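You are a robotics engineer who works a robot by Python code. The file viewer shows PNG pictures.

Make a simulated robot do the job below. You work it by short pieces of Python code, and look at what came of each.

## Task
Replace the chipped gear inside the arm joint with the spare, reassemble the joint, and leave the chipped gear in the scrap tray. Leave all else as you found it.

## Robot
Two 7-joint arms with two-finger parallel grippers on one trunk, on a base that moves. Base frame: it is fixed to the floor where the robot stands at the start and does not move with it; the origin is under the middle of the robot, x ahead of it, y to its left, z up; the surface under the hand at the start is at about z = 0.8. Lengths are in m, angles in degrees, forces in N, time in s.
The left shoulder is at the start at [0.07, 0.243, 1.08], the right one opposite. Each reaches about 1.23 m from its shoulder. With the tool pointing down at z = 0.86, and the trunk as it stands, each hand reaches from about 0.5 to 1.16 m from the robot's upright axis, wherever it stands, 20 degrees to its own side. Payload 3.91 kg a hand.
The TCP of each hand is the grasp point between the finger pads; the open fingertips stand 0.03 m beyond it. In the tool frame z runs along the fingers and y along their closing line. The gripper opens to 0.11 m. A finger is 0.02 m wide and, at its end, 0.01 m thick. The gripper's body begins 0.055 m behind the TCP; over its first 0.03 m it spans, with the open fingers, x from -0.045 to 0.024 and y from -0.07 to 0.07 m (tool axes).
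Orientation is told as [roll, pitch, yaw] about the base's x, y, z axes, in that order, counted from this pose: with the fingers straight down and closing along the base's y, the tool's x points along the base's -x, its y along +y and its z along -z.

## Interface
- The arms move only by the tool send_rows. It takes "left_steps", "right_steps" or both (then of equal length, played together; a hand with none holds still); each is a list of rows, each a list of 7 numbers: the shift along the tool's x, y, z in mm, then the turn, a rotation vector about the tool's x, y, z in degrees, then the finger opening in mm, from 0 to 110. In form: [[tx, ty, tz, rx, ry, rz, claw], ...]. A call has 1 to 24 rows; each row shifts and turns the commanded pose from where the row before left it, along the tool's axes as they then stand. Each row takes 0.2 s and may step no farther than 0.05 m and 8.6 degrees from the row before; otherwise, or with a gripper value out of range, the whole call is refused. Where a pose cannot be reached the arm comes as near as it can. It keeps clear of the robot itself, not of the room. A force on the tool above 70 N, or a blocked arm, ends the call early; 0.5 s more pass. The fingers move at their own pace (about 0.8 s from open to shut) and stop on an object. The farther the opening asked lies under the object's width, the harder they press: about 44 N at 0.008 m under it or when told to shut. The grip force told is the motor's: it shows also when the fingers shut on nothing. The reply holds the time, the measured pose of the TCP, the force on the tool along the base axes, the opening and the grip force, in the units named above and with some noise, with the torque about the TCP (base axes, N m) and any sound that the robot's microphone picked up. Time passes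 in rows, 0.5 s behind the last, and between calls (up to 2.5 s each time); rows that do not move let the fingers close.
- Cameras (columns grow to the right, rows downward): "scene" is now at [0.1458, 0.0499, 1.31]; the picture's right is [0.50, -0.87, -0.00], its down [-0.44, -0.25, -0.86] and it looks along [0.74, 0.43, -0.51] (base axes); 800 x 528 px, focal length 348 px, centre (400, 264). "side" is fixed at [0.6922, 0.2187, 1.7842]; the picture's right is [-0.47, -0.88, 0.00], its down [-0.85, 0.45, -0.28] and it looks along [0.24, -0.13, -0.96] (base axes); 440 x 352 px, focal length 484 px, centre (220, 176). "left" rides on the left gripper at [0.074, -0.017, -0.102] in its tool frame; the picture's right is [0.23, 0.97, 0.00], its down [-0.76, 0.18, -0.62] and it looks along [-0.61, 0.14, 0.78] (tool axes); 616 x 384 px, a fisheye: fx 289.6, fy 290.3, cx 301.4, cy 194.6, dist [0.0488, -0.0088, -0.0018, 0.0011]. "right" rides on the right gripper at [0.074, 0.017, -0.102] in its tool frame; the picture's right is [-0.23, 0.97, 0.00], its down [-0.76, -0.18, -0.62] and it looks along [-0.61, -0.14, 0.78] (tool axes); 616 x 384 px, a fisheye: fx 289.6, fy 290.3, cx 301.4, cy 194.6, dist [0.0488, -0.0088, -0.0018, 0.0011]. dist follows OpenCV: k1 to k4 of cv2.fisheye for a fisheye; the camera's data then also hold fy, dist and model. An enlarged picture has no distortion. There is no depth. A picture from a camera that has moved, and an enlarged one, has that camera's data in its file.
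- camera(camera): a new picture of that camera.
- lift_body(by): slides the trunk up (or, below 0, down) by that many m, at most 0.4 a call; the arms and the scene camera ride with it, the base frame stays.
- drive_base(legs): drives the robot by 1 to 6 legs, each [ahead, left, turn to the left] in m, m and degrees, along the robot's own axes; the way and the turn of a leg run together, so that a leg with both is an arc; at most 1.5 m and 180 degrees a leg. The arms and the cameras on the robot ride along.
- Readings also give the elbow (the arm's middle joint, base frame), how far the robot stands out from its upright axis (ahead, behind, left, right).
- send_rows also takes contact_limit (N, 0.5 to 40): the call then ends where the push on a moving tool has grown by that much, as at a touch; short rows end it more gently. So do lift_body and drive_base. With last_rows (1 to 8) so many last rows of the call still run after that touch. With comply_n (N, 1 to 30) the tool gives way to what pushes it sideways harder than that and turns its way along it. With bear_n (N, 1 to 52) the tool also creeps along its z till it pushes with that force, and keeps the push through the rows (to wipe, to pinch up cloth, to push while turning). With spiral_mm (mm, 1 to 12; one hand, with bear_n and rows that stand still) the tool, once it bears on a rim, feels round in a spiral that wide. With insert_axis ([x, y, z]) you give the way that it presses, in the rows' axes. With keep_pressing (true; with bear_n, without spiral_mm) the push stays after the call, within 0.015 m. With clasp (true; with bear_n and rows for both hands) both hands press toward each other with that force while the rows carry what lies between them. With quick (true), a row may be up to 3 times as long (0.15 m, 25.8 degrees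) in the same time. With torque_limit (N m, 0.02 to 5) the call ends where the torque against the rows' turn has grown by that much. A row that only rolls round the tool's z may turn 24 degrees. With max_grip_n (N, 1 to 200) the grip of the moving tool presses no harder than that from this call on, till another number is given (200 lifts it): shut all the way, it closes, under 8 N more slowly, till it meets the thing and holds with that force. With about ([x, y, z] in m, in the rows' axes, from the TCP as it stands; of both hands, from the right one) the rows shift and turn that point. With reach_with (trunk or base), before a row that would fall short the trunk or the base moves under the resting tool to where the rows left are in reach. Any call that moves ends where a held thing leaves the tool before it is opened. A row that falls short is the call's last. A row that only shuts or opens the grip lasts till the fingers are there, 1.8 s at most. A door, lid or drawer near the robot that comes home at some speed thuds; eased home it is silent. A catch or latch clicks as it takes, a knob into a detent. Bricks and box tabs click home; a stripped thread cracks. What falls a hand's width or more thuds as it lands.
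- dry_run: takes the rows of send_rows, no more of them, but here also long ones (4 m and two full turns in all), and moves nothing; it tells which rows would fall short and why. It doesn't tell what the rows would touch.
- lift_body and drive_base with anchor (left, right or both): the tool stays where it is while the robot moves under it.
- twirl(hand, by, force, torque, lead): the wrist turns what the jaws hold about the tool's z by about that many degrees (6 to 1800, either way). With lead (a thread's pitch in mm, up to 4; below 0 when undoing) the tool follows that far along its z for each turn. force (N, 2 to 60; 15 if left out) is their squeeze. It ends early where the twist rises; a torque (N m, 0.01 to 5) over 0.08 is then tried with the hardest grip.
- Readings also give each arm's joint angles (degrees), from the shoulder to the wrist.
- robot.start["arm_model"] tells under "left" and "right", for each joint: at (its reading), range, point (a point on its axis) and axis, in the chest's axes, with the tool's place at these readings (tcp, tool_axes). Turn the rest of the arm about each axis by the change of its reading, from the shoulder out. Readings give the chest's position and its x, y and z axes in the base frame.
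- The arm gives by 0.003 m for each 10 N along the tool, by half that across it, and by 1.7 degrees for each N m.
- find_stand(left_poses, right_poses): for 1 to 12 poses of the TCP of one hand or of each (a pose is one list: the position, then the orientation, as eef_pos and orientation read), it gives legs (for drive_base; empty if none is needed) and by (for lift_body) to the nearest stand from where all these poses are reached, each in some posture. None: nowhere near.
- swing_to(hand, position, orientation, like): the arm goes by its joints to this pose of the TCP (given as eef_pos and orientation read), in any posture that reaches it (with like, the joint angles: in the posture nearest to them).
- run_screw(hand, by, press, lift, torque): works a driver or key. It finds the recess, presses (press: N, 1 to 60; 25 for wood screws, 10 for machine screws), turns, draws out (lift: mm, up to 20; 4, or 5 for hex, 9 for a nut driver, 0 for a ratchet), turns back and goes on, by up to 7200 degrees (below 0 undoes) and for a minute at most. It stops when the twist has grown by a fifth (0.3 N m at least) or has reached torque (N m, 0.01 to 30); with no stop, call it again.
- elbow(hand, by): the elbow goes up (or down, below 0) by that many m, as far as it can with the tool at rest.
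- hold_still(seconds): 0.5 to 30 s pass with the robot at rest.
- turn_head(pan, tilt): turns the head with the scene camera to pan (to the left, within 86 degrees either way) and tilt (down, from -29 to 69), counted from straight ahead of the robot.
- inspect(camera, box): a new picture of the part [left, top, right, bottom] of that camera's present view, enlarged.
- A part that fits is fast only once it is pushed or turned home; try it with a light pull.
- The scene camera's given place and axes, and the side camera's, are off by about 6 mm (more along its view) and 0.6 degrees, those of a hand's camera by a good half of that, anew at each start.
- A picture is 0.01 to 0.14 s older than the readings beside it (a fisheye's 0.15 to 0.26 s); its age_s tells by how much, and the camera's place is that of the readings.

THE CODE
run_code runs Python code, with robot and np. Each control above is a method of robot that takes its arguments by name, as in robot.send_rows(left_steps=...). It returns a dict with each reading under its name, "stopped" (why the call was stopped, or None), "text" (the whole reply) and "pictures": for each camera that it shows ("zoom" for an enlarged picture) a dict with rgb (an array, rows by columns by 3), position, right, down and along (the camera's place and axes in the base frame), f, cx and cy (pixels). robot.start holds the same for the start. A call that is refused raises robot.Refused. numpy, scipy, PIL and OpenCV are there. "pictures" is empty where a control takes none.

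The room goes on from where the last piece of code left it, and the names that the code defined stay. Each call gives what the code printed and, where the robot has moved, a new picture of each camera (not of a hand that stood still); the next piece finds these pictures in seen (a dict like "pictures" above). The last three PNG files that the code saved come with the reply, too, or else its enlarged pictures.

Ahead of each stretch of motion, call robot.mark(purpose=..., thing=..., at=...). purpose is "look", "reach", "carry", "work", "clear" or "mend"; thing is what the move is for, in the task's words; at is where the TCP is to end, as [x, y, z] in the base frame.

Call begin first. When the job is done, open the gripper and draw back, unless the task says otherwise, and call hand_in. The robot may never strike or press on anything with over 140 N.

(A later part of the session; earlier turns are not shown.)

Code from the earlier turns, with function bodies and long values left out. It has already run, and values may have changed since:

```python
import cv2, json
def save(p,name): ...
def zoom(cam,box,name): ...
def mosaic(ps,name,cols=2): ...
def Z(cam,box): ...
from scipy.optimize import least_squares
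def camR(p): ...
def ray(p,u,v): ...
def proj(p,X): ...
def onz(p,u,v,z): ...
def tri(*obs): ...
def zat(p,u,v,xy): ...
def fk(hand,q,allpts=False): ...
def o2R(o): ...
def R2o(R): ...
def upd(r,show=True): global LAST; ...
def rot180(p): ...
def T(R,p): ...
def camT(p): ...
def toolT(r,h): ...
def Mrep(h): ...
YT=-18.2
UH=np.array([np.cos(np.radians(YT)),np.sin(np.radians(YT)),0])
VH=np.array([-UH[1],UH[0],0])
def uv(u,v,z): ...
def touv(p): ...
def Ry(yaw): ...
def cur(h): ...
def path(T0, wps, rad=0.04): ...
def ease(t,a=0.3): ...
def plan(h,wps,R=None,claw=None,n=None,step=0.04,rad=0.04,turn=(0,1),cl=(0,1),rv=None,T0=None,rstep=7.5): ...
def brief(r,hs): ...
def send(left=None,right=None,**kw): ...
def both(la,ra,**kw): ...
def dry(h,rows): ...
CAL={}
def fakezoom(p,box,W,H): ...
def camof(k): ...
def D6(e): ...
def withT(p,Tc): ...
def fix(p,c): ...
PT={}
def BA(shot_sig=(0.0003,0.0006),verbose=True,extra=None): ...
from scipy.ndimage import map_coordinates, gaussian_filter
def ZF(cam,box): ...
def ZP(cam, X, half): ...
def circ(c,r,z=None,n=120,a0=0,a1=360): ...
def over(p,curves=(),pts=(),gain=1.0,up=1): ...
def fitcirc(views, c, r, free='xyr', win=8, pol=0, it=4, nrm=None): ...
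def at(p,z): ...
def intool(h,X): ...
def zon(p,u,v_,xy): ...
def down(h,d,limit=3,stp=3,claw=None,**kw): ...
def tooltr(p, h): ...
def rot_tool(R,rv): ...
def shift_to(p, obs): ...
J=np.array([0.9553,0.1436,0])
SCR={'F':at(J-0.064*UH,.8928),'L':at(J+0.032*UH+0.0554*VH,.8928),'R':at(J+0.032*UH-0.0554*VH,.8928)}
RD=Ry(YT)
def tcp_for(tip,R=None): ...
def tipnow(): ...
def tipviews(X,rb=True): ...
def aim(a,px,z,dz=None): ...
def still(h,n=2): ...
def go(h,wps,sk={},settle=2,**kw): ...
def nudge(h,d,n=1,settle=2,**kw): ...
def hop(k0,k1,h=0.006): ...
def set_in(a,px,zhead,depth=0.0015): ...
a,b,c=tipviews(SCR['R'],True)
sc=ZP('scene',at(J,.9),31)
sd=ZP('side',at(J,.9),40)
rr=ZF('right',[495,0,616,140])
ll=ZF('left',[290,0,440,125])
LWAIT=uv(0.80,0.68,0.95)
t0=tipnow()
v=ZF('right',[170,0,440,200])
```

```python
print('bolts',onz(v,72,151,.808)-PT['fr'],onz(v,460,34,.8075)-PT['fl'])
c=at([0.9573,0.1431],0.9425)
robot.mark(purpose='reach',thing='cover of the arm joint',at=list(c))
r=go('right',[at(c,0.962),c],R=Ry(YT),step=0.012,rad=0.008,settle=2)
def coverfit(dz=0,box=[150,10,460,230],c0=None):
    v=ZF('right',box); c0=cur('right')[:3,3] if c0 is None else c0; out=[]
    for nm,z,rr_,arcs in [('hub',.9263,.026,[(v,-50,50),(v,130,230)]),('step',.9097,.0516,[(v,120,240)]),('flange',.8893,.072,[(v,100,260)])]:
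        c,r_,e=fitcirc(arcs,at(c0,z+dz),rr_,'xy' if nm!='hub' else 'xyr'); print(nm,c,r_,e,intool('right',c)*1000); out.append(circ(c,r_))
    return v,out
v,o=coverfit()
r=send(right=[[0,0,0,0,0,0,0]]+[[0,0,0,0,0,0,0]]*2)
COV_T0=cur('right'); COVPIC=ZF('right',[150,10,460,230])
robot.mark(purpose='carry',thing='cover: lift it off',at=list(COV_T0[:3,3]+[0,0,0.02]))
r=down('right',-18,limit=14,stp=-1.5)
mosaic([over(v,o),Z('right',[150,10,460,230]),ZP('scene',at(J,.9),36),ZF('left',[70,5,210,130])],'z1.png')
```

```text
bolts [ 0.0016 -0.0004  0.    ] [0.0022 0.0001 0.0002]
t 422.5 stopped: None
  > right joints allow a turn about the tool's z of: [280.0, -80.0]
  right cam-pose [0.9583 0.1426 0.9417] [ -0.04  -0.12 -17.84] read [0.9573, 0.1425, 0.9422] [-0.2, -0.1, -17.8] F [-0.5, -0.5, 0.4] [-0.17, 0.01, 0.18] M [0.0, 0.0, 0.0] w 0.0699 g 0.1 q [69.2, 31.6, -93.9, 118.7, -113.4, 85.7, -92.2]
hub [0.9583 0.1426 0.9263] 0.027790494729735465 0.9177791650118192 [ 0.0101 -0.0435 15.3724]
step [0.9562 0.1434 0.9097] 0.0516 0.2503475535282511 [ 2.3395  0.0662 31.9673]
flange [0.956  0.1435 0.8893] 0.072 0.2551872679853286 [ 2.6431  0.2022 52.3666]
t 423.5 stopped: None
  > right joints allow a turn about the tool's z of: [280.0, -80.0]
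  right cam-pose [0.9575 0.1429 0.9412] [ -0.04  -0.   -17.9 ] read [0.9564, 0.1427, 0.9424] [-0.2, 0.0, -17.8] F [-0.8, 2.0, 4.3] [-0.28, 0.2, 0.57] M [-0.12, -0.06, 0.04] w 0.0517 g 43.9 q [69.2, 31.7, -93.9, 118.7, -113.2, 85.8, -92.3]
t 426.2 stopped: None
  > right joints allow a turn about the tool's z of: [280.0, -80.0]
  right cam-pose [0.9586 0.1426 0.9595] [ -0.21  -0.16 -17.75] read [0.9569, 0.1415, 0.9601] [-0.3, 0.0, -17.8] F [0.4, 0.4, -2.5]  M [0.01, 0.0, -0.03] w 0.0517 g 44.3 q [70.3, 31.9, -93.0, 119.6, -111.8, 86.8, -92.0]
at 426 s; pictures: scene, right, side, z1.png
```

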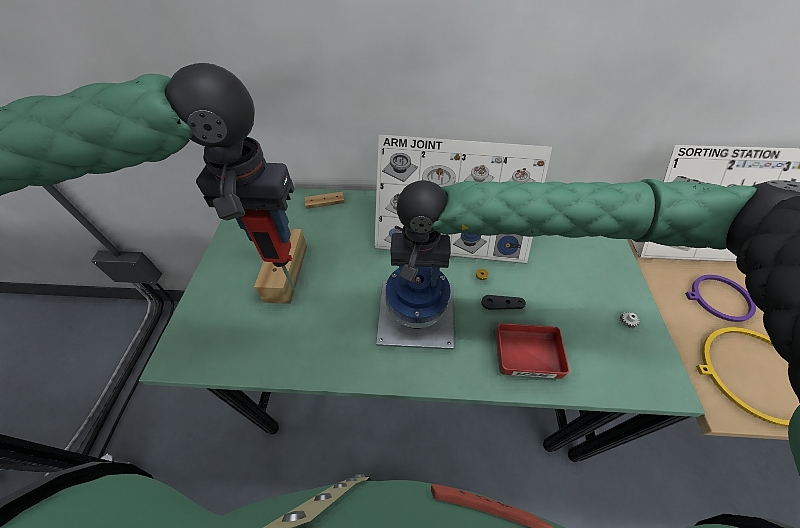

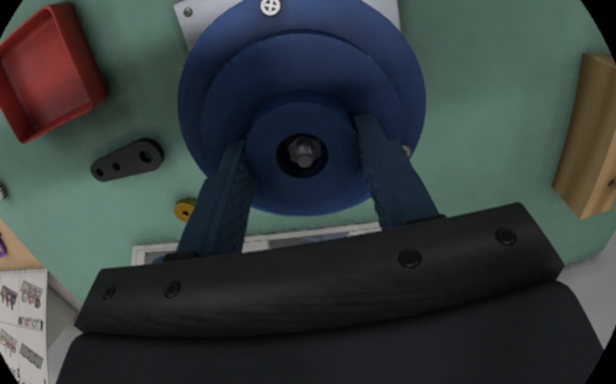

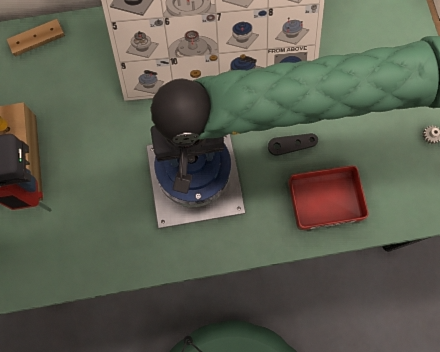

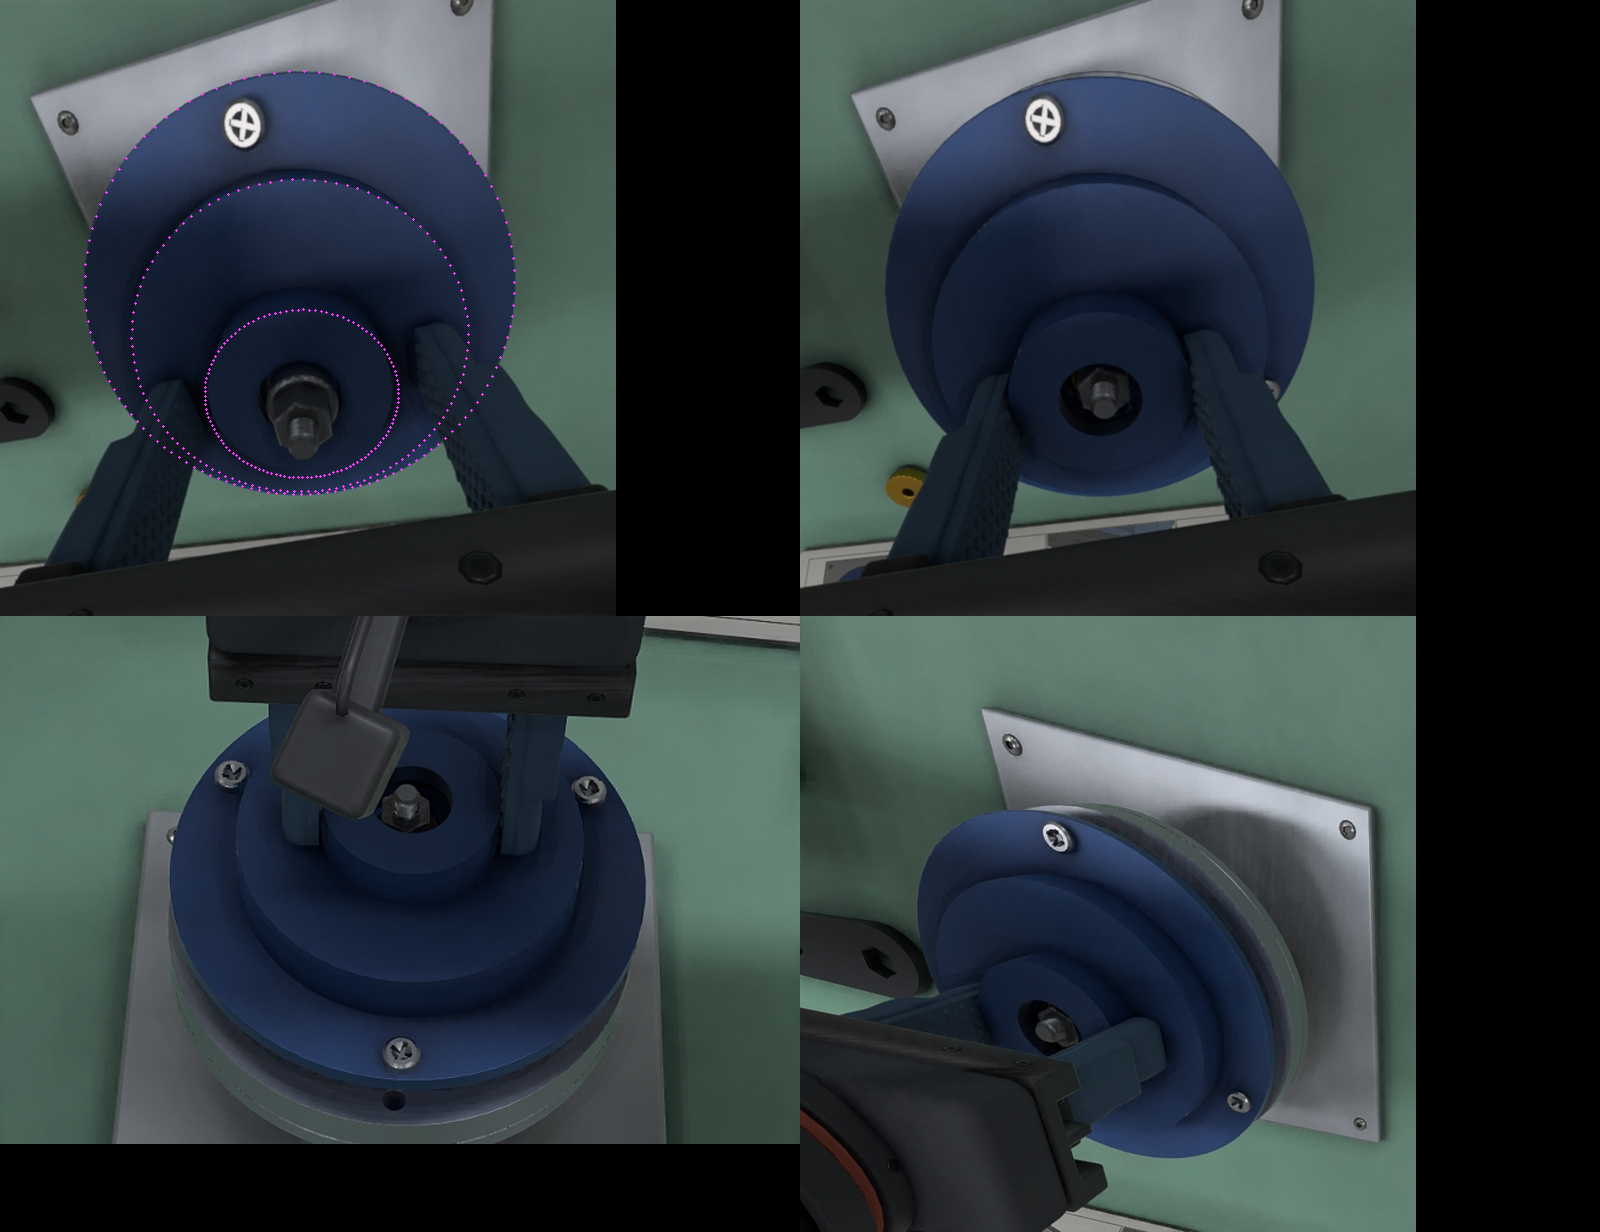

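```python
COVP=uv(0.945,0.055,0)
Tc=cur('right')
robot.mark(purpose='carry',thing='cover with its screws: set it on the bench',at=list(at(COVP,0.856)))
r=go('right',[at(J,0.99),at(J,1.035),at(COVP,1.035),at(COVP,0.872)],R=Ry(YT),rad=[0.01,0.02,0.08],step=0.03,settle=0)
r=down('right',22,limit=5,stp=1.5)
COV_T=cur('right')
mosaic([Z('right',[150,0,460,230]),ZP('scene',at(COVP,.82),40),ZP('scene',at(J,.89),30),ZP('side',at(J,.89),38)],'z1.png')
```

```text
t 433.3 stopped: None
  > right joints allow a turn about the tool's z of: [310.0, -40.0]
  right cam-pose [ 0.9118 -0.2428  0.8709] [  0.21   0.13 -18.35] read [0.9088, -0.2412, 0.872] [0.1, 0.0, -18.3] F [-0.2, -0.1, -2.6]  M [-0.01, -0.02, 0.0] w 0.0517 g 43.7 q [65.3, 63.6, -92.8, 109.8, -109.8, 70.4, -130.4]
t 436.0 stopped: stopped in row 11 (right hand): the force on the tool changed by as much as was asked; the commanded pose now lies on the row's line, as far along as the tool got
  > right joints allow a turn about the tool's z of: [310.0, -40.0]
  > stopped in row 11 (right hand): the force on the tool changed by as much as was asked; the commanded pose now lies on the row's line, as far along as the tool got
  right cam-pose [ 0.9126 -0.241   0.8573] [ -0.03   0.2  -18.3 ] read [0.9127, -0.2419, 0.8587] [-0.1, 0.2, -18.3] F [-0.4, -0.3, -1.5]  M [-0.22, 0.14, 0.04] w 0.0517 g 44.3 q [64.5, 62.9, -93.0, 108.7, -110.4, 69.8, -130.4]
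at 436 s; pictures: scene, right, side, z1.png
```

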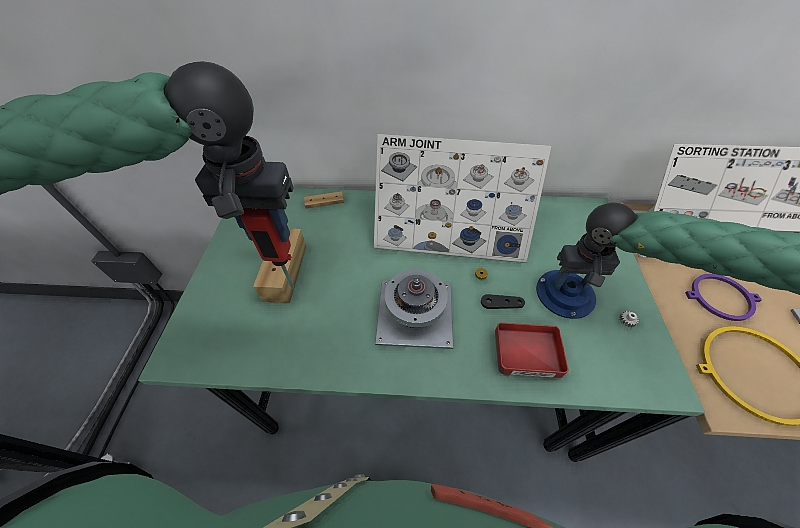

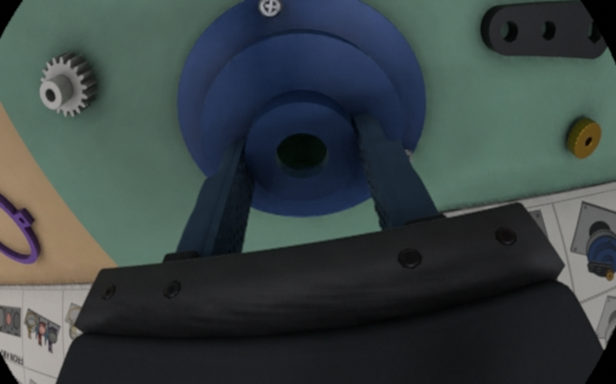

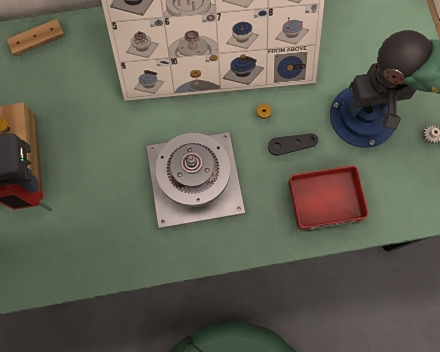

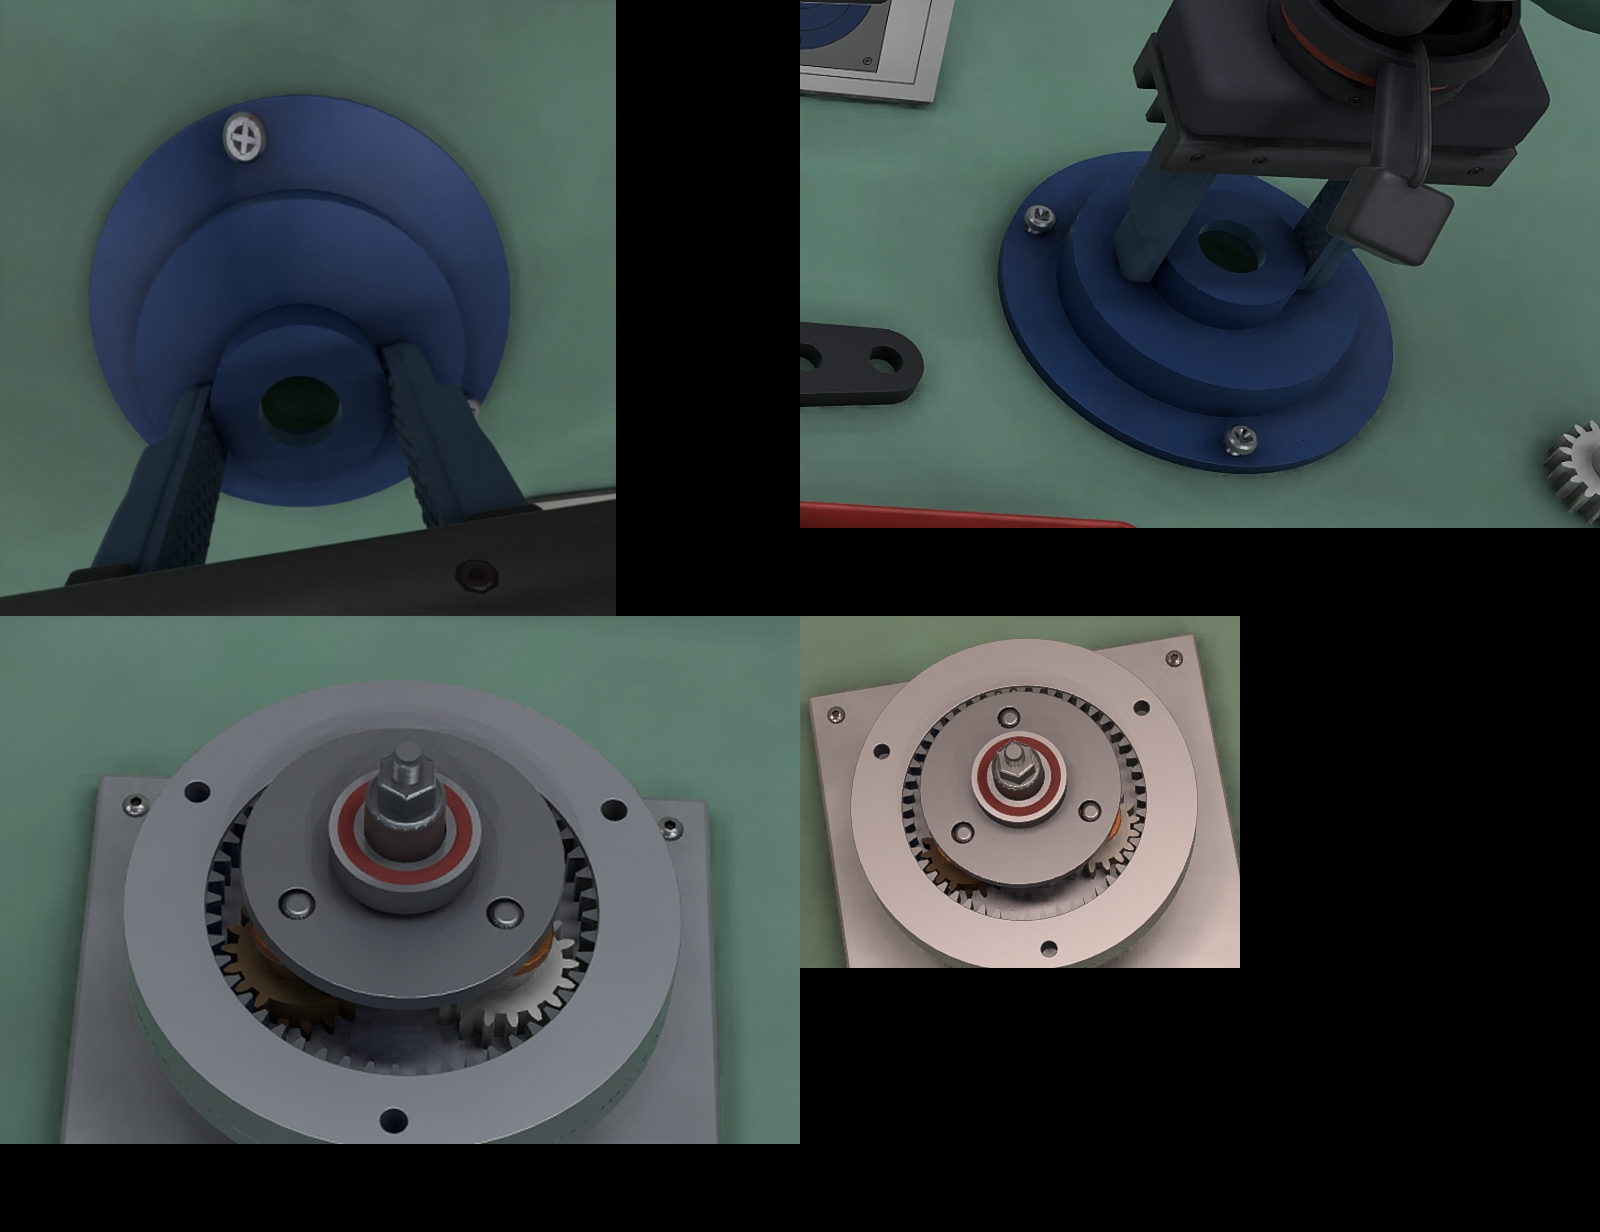

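```python
r=send(right=still('right',5),bear_n=3)
COV_T=cur('right')
def planepic(p,c,z,half=0.08,n=640,gain=1.0):
    # view of picture p laid flat on the level plane z; up = +u, left = +v
    s=np.linspace(half,-half,n); U,V=np.meshgrid(s,s,indexing='ij')
    X=at(c,z)+U[...,None]*UH+V[...,None]*VH; q=proj(p,X.reshape(-1,3)).reshape(n,n,2).astype(np.float32)-0.5
    return np.clip(cv2.remap(p['rgb'],q[...,0],q[...,1],cv2.INTER_CUBIC)*float(gain),0,255).astype(np.uint8)
OPEN_SC=ZP('scene',at(J,.89),27); OPEN_SD=ZP('side',at(J,.89),36); OPEN_L=ZF('left',[75,10,195,125])
mosaic([ZP('scene',at(COVP+0.03*VH,.81),22),ZP('side',at(COVP,.81),36),OPEN_L,ZP('scene',at(J-0.02*UH+0.025*VH,.88),14)],'z1.png')
```

```text
t 437.3 stopped: None
  > right joints allow a turn about the tool's z of: [310.0, -40.0]
  right cam-pose [ 0.9137 -0.2417  0.8581] [  0.24   0.2  -18.33] read [0.9129, -0.2415, 0.859] [0.2, 0.1, -18.3] F [0.5, 1.0, 1.5] [-0.06, -0.16, -0.27] M [-0.25, -0.08, 0.01] w 0.0517 g 43.7 q [64.5, 62.9, -92.9, 108.7, -110.2, 69.6, -130.6]
at 437 s; pictures: scene, side, z1.png
```

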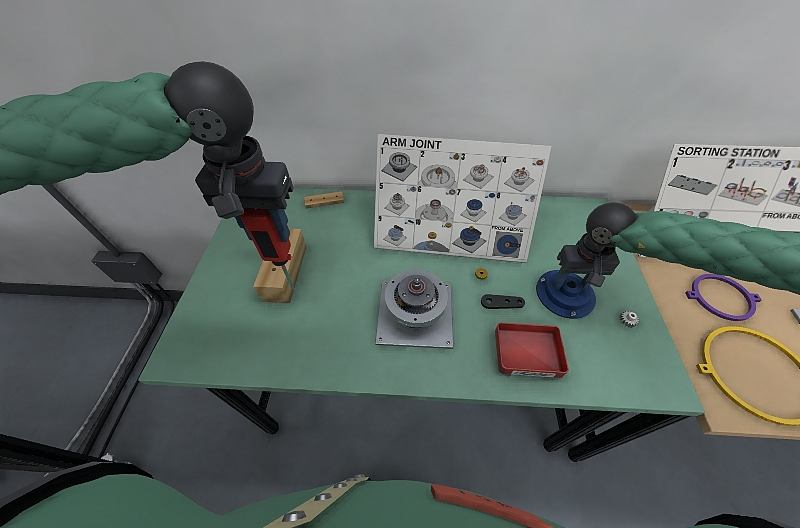

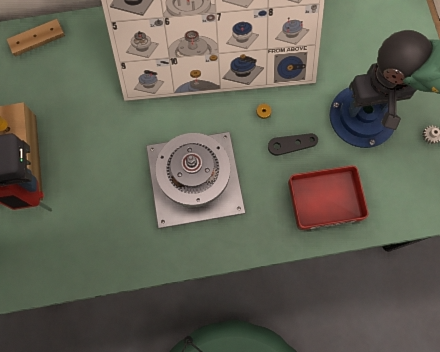

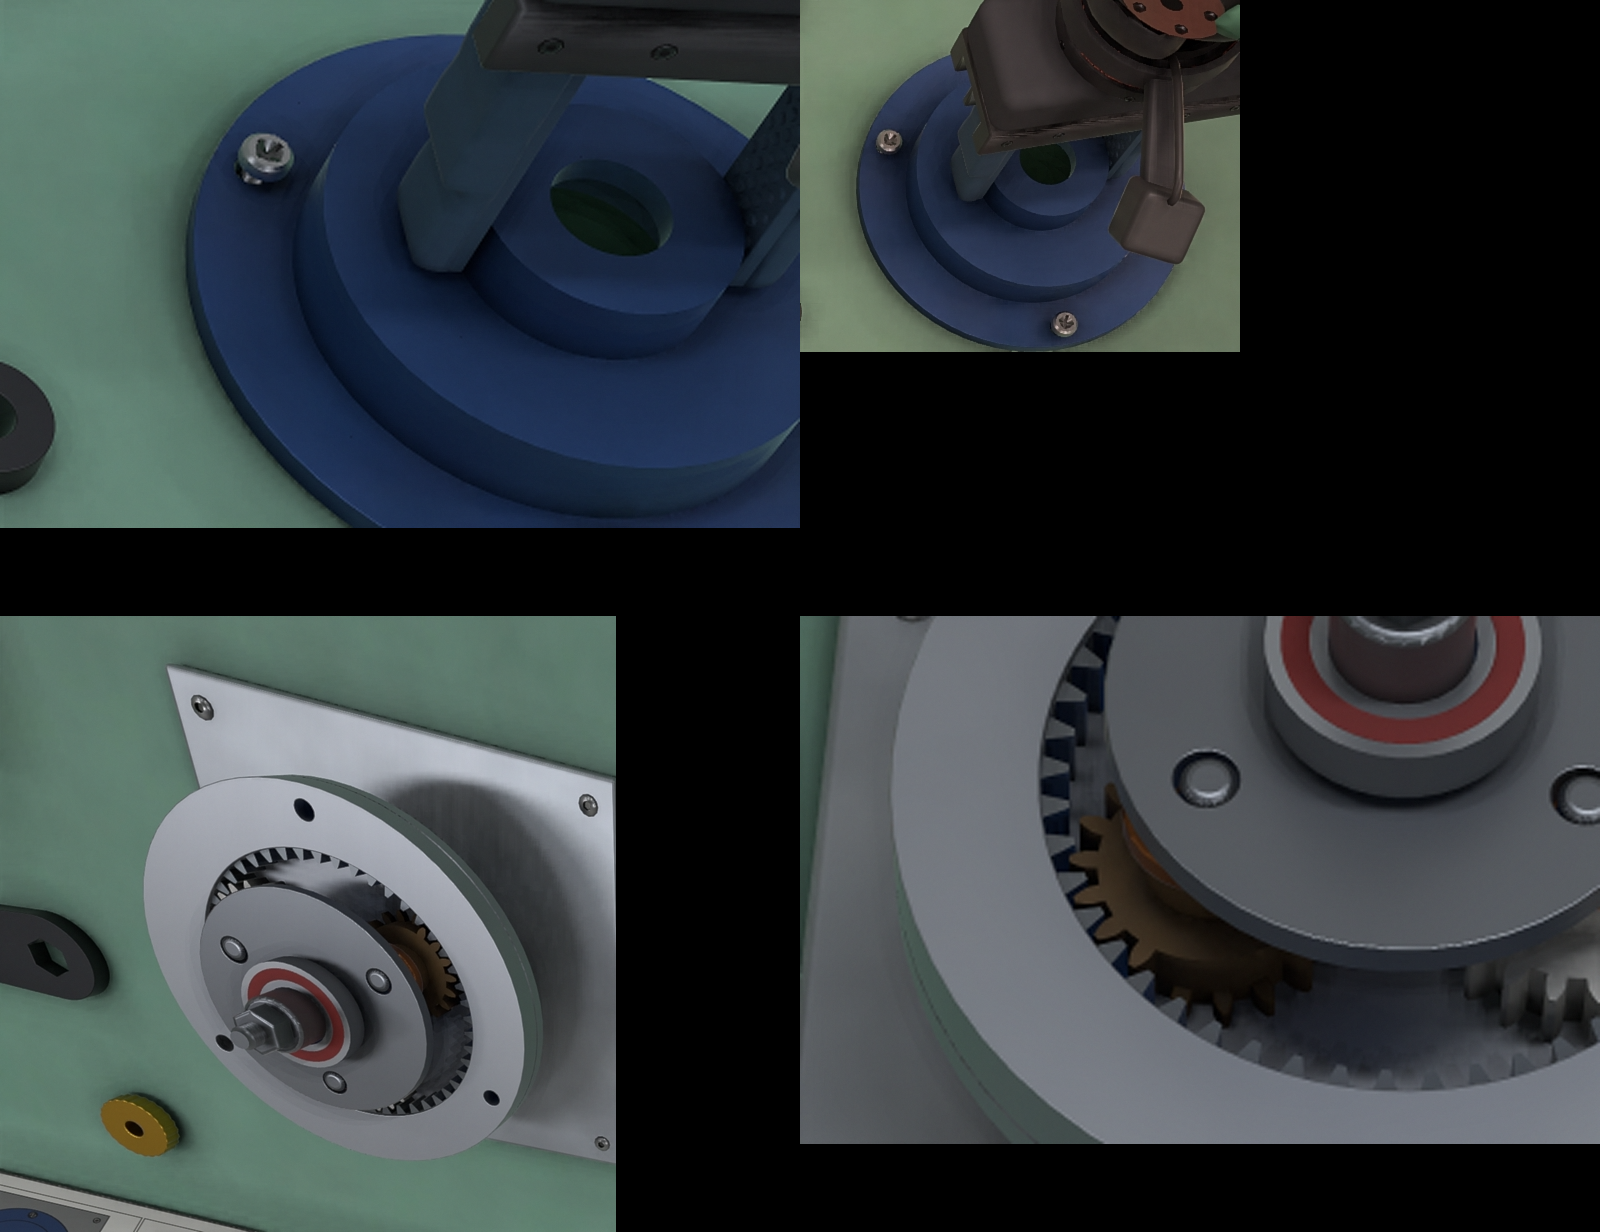

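```python
robot.mark(purpose='clear',thing='cover',at=list(at(COVP,0.93)))
r=send(right=[[0,0,0,0,0,0,68]])
sc,sd,ll=OPEN_SC,OPEN_SD,OPEN_L
sc0=ZP('scene',at(J,.89),30); sd0=ZP('side',at(J,.89),38)
# fix each view by the plate bolts
sc1,d1=shift_to(sc0,[(PT['bl'],(135,188)),(PT['br'],(671,212))])
sd1,d2=shift_to(sd0,[(PT['bl'],(36,98)),(PT['br'],(374,42))])
ll1,d3=shift_to(ll,[(PT['fr'],(202,91)),(PT['fl'],(588,188)),(PT['bl'],(602,527))])
print(d1,d2,d3)
for k,(p1,p2,p3) in dict(holeF=((394,505),(249,333),(304,194)),holeL=((197,176),(81,135),(491,482)),holeR=((614,194),(341,92),(224,427)),pinFL=((297,287),(163,217),(376,364)),pinFR=((506,297),(290,195),(233,332)),stud=((407,137),(215,137),(240,421))).items():
    X,e=tri((sc1,*p1),(sd1,*p2),(ll1,*p3)); print(k,X,touv(X-J)*1000,e); PT[k+'_o']=X
V3=[(sc1,0,360),(sd1,0,360),(ll1,0,360)]
print('bearing top',fitcirc([(sc1,60,300),(sd1,0,360),(ll1,60,300)],at(J,.917),.0185,'xyzr',win=6))
print('carrier top',fitcirc([(sc1,0,360),(sd1,0,360)],at(J,.904),.040,'xyzr',win=8))
print('ring inner',fitcirc([(sc1,80,280),(sd1,60,300)],at(J,.886),.0505,'xyzr',win=6))
mosaic([over(sc1,[circ(J,.0185,.917),circ(J,.040,.904),circ(J,.0505,.886),circ(J,.010,.930),circ(J,.010,.917)]),over(ll1,[circ(J,.0185,.917),circ(J,.040,.904),circ(J,.0505,.886),circ(J,.010,.930)]),ZP('scene',at(COVP,.82),40),Z('right',[150,0,460,230])],'z1.png')
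```

```text
t 438.4 stopped: None
  > right joints allow a turn about the tool's z of: [310.0, -40.0]
  right cam-pose [ 0.9137 -0.2411  0.8587] [  0.35   0.32 -18.41] read [0.9118, -0.2416, 0.8591] [0.2, 0.4, -18.4] F [0.0, -0.6, 0.5] [-0.04, 0.16, -0.74] M [-0.02, -0.01, 0.02] w 0.0677 g 0.1 q [64.5, 62.9, -92.9, 108.7, -110.1, 69.7, -130.6]
[0.0003 0.0007 0.0001] [ 0.      0.0006 -0.0001] [-0.0017  0.0008 -0.0014]
holeF [0.8946 0.1636 0.883 ] [-63.9516   0.0306 883.0119] [0.3, 0.1, 0.4]
holeL [1.002  0.1869 0.8838] [ 30.8216  55.7366 883.824 ] [0.4, 0.2, 0.3]
holeR [0.9683 0.0822 0.8835] [ 31.5057 -54.2765 883.5122] [0.3, 0.2, 0.4]
pinFL [0.9484 0.1739 0.9046] [-16.0233  26.5811 904.6337] [0.2, 0.1, 0.2]
pinFR [0.9329 0.1242 0.9033] [-15.2513 -25.4544 903.3227] [0.1, 0.2, 0.1]
stud [0.9548 0.1445 0.9493] [ -0.7191   0.7166 949.2915] [0.4, 0.4, 0.1]
bearing top (array([0.9547, 0.1435, 0.9153]), np.float64(0.017835176723669174), 0.859913650198492)
carrier top (array([0.9556, 0.1442, 0.9023]), np.float64(0.0408747405524616), 0.2516696900892703)
ring inner (array([0.9549, 0.1441, 0.8829]), np.float64(0.05090558837109889), 0.2465063436603546)
at 438 s; pictures: scene, right, side, z1.png
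```

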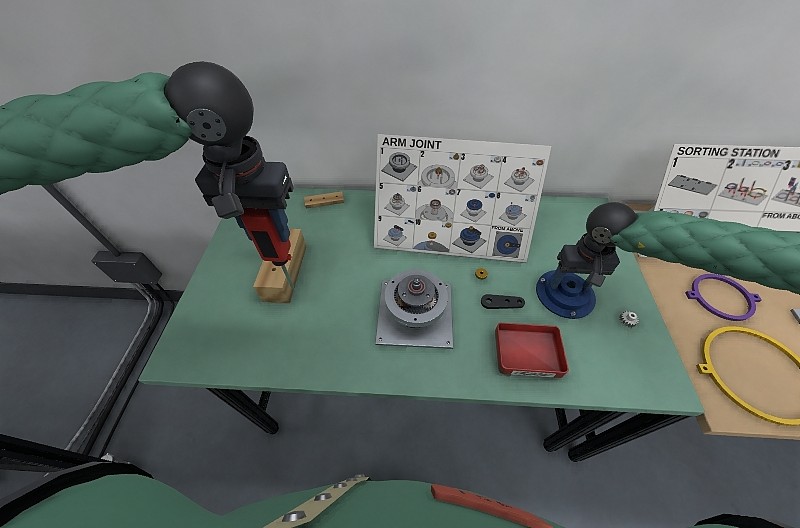

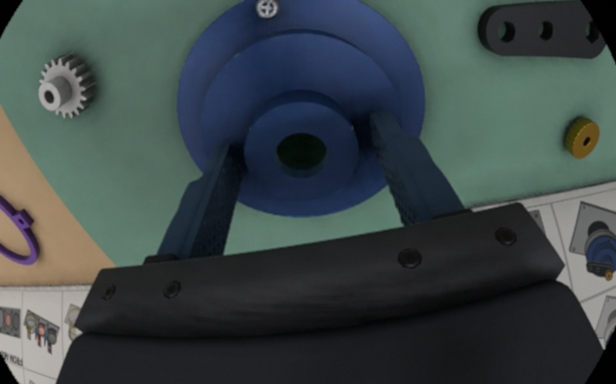

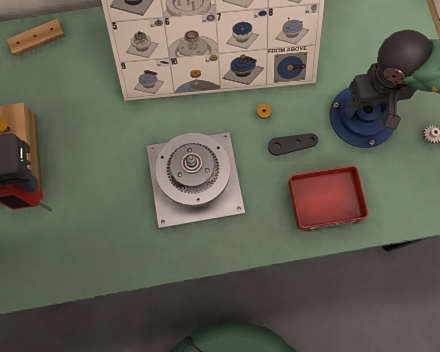

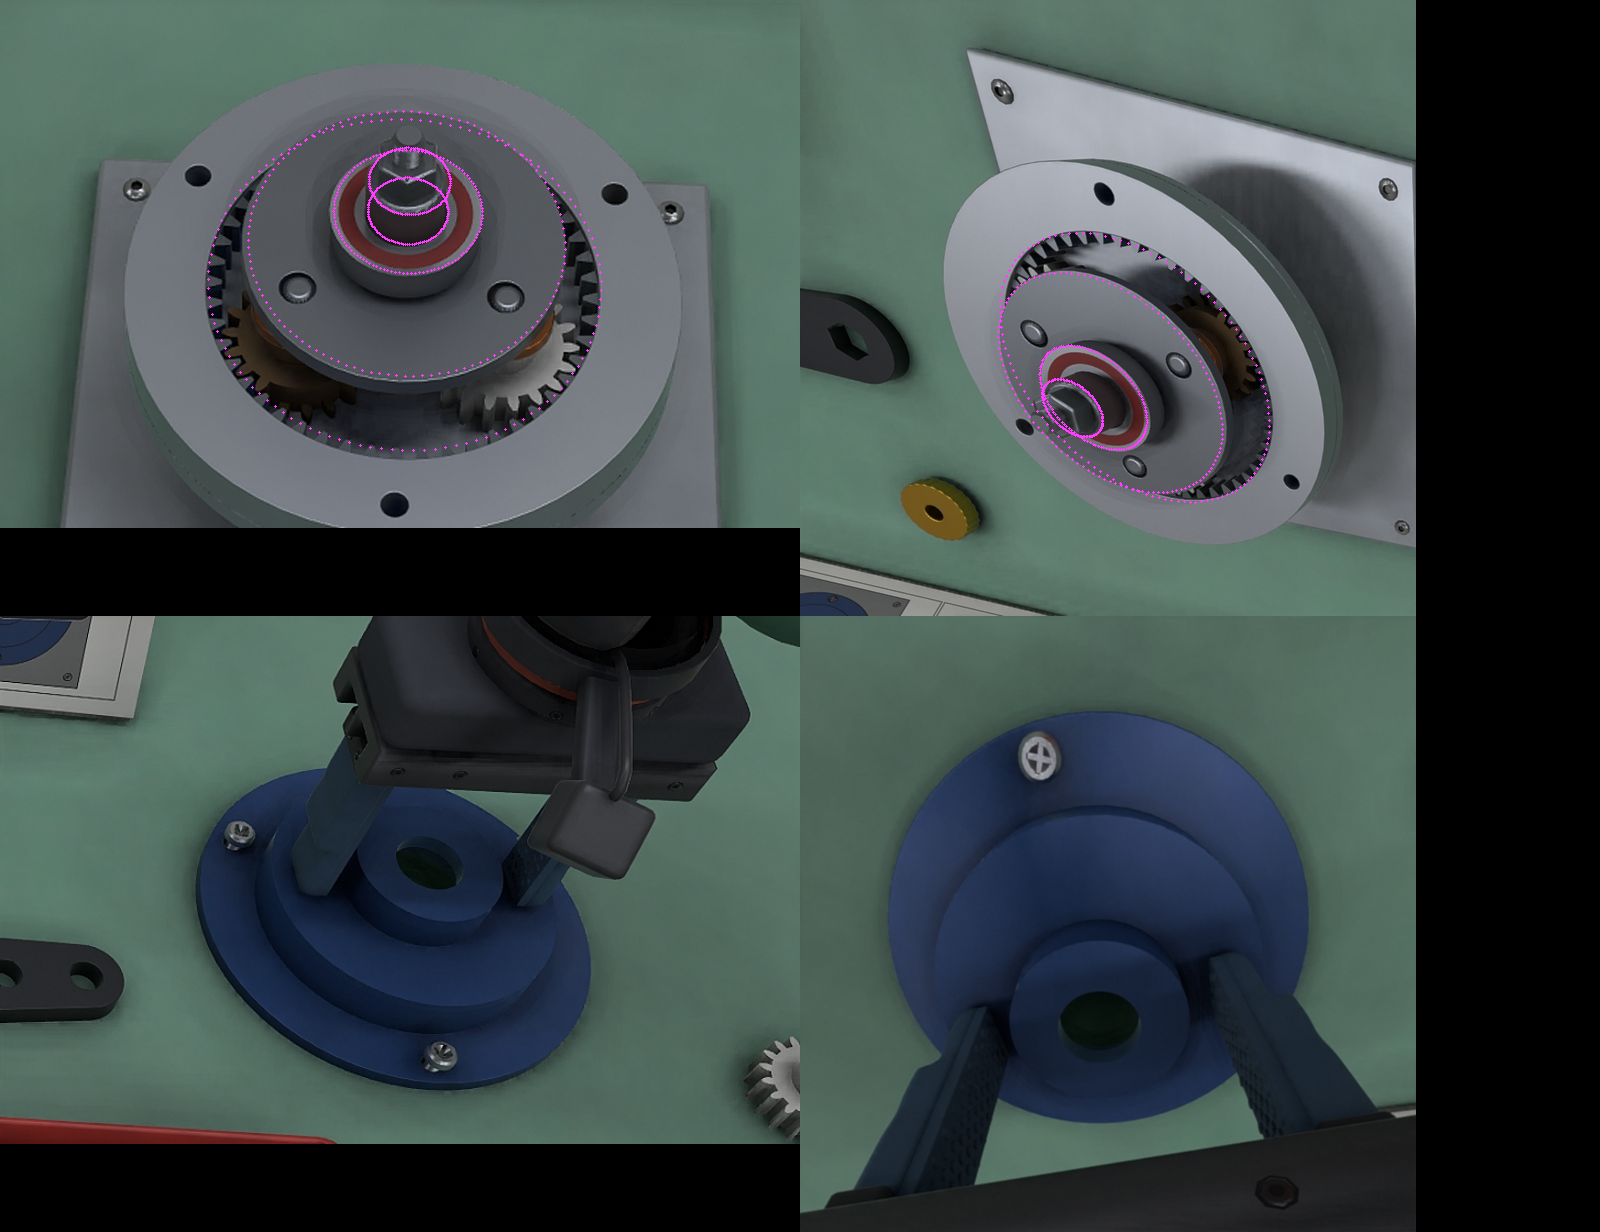

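```python
J=np.array([0.9552,0.1440,0])
robot.mark(purpose='reach',thing='planet carrier with its bearing',at=list(at(J,0.947)))
Tc=cur('right')
r=go('right',[at(Tc[:3,3],0.90),at(COVP+0.03*VH,1.01),at(J,1.01),at(J,0.975)],R=Ry(YT),claw=38,cl=(0.2,0.7),rad=[0.02,0.08,0.025],settle=3)
def refine_dark(p,X,rad,win=1.6):
    # centre of a dark hole near the projection of X
    q=proj(p,X); rp=np.linalg.norm(proj(p,X+rad*VH)-q); g=p['rgb'].astype(float).sum(2)
    for _ in range(4):
        w=int(rp*win)+1; x0,y0=int(q[0])-w,int(q[1])-w; s=g[y0:y0+2*w+1,x0:x0+2*w+1]
        m=s<(np.percentile(s,8)+np.percentile(s,85))/2
        yy,xx=np.nonzero(m); q=np.array([x0+xx.mean()+.5,y0+yy.mean()+.5])
    return q
def pnp(p,circles,pts=(),free=3):
    # correct a picture's place from known circles (centre,r,a0,a1) and points; returns new picture and the shift
    d=np.zeros(3)
    for j in range(4):
        q=withT(p,T(camR(p),p['position']+d)); E=[]
        g=gaussian_filter(p['rgb'].astype(float),(1,1,0))
        for c,r_,a0,a1 in circles:
            n=max(10,int(abs(a1-a0)/3)); C=circ(c,r_,n=n,a0=a0,a1=a1)
            q1=proj(q,C); q2=proj(q,circ(c,r_,n=n,a0=a0+.5,a1=a1+.5)); tg=q2-q1; N=np.c_[tg[:,1],-tg[:,0]]; N/=np.linalg.norm(N,axis=1)[:,None]
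            w=[12,6,4,3][j]; s=np.arange(-w,w+.01,.25); S=q1[:,None]+N[:,None]*s[None,:,None]-0.5
            I=np.stack([map_coordinates(g[...,k],[S[...,1],S[...,0]],order=1,mode='nearest') for k in range(3)],-1)
            G=np.linalg.norm(np.gradient(I,axis=1),axis=2); k=G.argmax(1); ok=(q1>3).all(1)&(q1[:,0]<g.shape[1]-3)&(q1[:,1]<g.shape[0]-3)
            E.append((C[ok],(q1+N*s[k][:,None])[ok],N[ok]))
        def res(dd):
            q=withT(p,T(camR(p),p['position']+dd))
            return np.concatenate([((proj(q,C)-e)*N).sum(1) for C,e,N in E if len(C)>1]+[(proj(q,X)-px)*2 for X,px in pts]+[dd/0.003])
        s_=least_squares(res,d,x_scale=.001,loss='cauchy',f_scale=.7); d=s_.x
    print('pnp shift mm',(d*1000).round(2),'med',np.median(np.abs(s_.fun)).round(2))
    return withT(p,T(camR(p),p['position']+d)),d
HC=[(at(J,.883),.072,90,270),(at(J,.883),.0509,110,250)]
v=ZF('right',[170,0,440,210]); v1,d=pnp(v,HC)
print('carrier',fitcirc([(v1,0,360)],at(J,.9023),.041,'xyr',win=6)); cb=fitcirc([(v1,60,300)],at(J,.916),.0185,'xyr',win=6); print('bearing',cb)
print('J in tool',intool('right',at(J,.93)-d)*1000)
CARPIC=v1
mosaic([over(v1,[circ(*h[:2]) for h in HC]+[circ(J,.041,.9023),circ(J,.0185,.916)]),Z('right',[240,60,370,190])],'z1.png')
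```

```text
t 443.7 stopped: None
  > right joints allow a turn about the tool's z of: [280.0, -80.0]
  right cam-pose [0.9552 0.1422 0.9736] [ -0.12   0.06 -18.54] read [0.9544, 0.1439, 0.9734] [-0.2, 0.1, -18.6] F [0.3, -2.0, 0.2] [-0.02, -0.09, 0.08] M [0.01, -0.01, 0.0] w 0.0387 g 0.0 q [70.2, 32.0, -91.4, 120.5, -110.9, 88.3, -91.1]
pnp shift mm [ 0.28  2.35 -1.08] med 0.51
carrier (array([0.9557, 0.1443, 0.9023]), np.float64(0.04099385287210018), 0.7275702837125563)
bearing (array([0.9557, 0.1428, 0.916 ]), np.float64(0.017886726803045358), 0.480959684567816)
J in tool [ 0.0309 -0.5064 42.4733]
at 444 s; pictures: scene, right, side, z1.png
```

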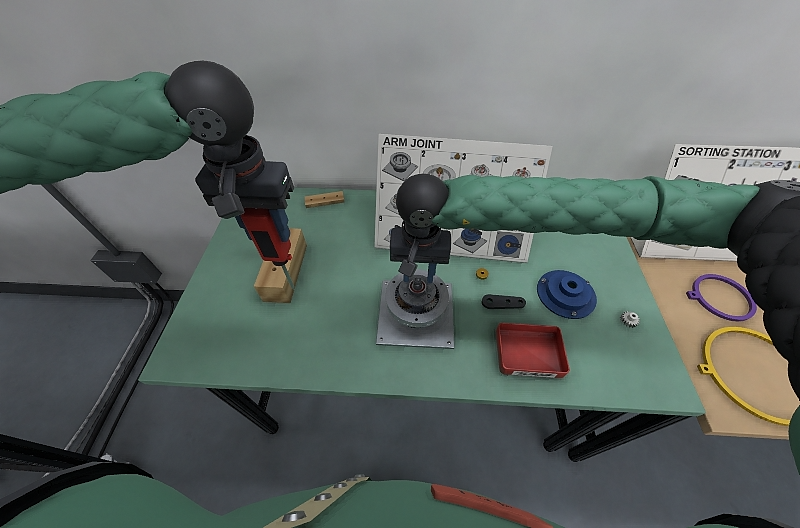

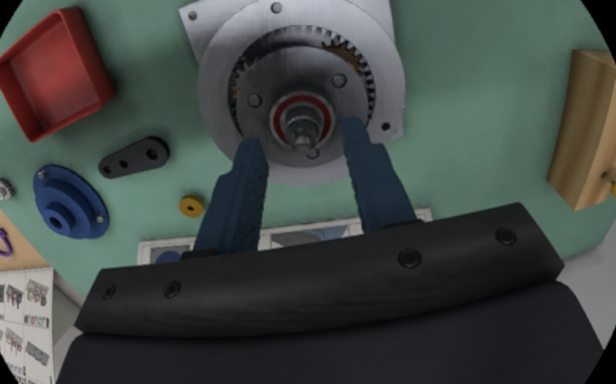

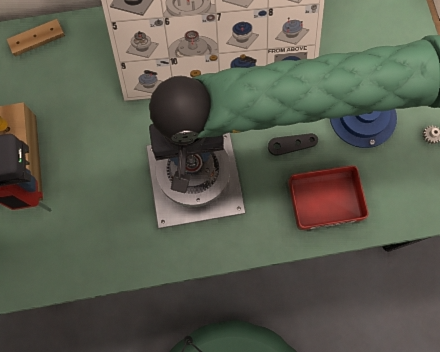

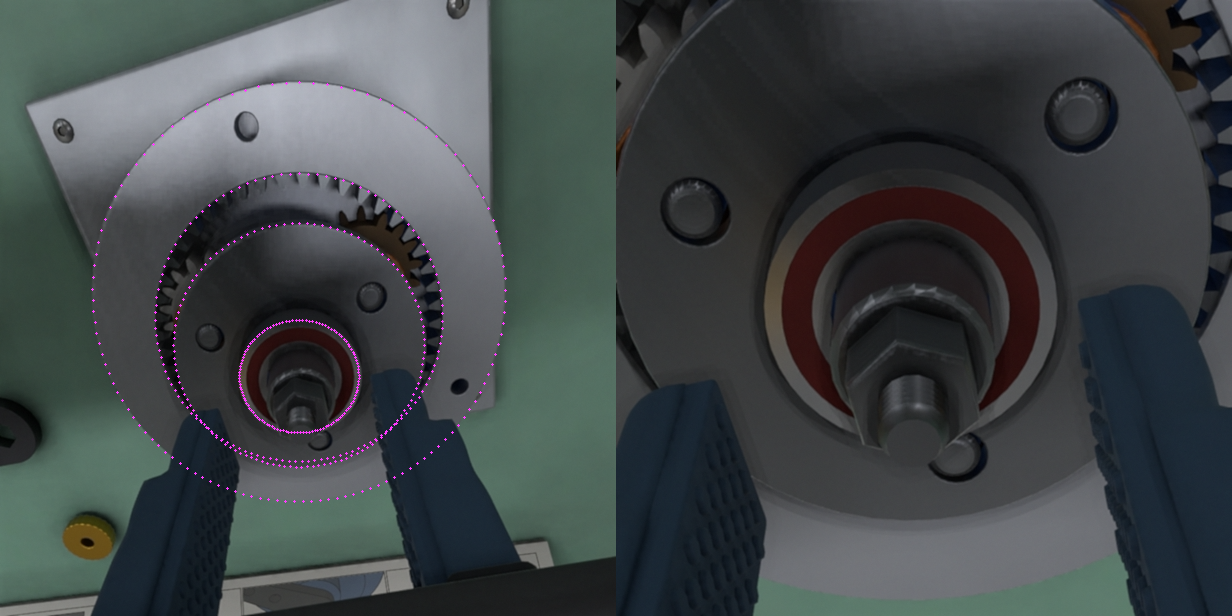

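```python
r=send(right=[[-0.1,-0.1,5,0,0,0,38]]*5+still('right',2))
v=ZF('right',[170,0,440,230]); v1,d=pnp(v,HC); print('J in tool',intool('right',at(J,.93)-d)*1000)
r=send(right=[[0,0,0,0,0,0,0]]*3)
CAR_T0=cur('right'); CARPIC2=ZF('right',[170,0,440,230]); v1,d=pnp(CARPIC2,HC); print('J in tool',intool('right',at(J,.93)-d)*1000)
robot.mark(purpose='carry',thing='planet carrier: lift it off the pins',at=list(CAR_T0[:3,3]+[0,0,0.02]))
r=down('right',-18,limit=14,stp=-1.5)
mosaic([CARPIC2,Z('right',[170,0,440,230]),ZP('scene',at(J,.9),30),ZF('left',[75,10,195,125])],'z1.png')
```

```text
t 445.1 stopped: None
  > right joints allow a turn about the tool's z of: [280.0, -80.0]
  right cam-pose [0.9568 0.1429 0.9464] [ -0.06   0.   -18.45] read [0.9558, 0.1435, 0.947] [-0.1, 0.1, -18.3] F [0.1, -0.2, -0.8] [0.41, 0.06, -0.53] M [0.03, -0.01, -0.01] w 0.0387 g 0.0 q [68.7, 31.8, -92.6, 119.1, -113.0, 86.8, -91.8]
pnp shift mm [-0.35  0.88 -0.56] med 0.5
J in tool [ 1.2476 -0.1209 15.8491]
t 446.3 stopped: None
  > right joints allow a turn about the tool's z of: [280.0, -80.0]
  right cam-pose [0.9576 0.1432 0.9476] [  0.01   0.05 -18.18] read [0.9554, 0.1421, 0.9474] [0.0, 0.1, -18.1] F [-0.8, 0.7, 2.1] [-0.09, 0.47, 1.62] M [-0.03, -0.05, 0.0] w 0.0187 g 44.2 q [68.8, 31.8, -92.6, 119.0, -112.8, 86.9, -92.2]
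pnp shift mm [-0.97  0.05 -1.02] med 0.5
J in tool [ 1.6033  0.2589 16.6159]
t 449.1 stopped: None
  > right joints allow a turn about the tool's z of: [280.0, -80.0]
  right cam-pose [0.9558 0.1402 0.9668] [ -0.15   0.05 -18.2 ] read [0.9563, 0.1423, 0.9669] [0.0, 0.1, -18.2] F [-0.2, -0.3, -1.0]  M [0.0, 0.02, 0.02] w 0.0187 g 44.0 q [69.9, 32.0, -91.8, 120.2, -111.4, 88.0, -91.6]
at 449 s; pictures: scene, right, side, z1.png
```

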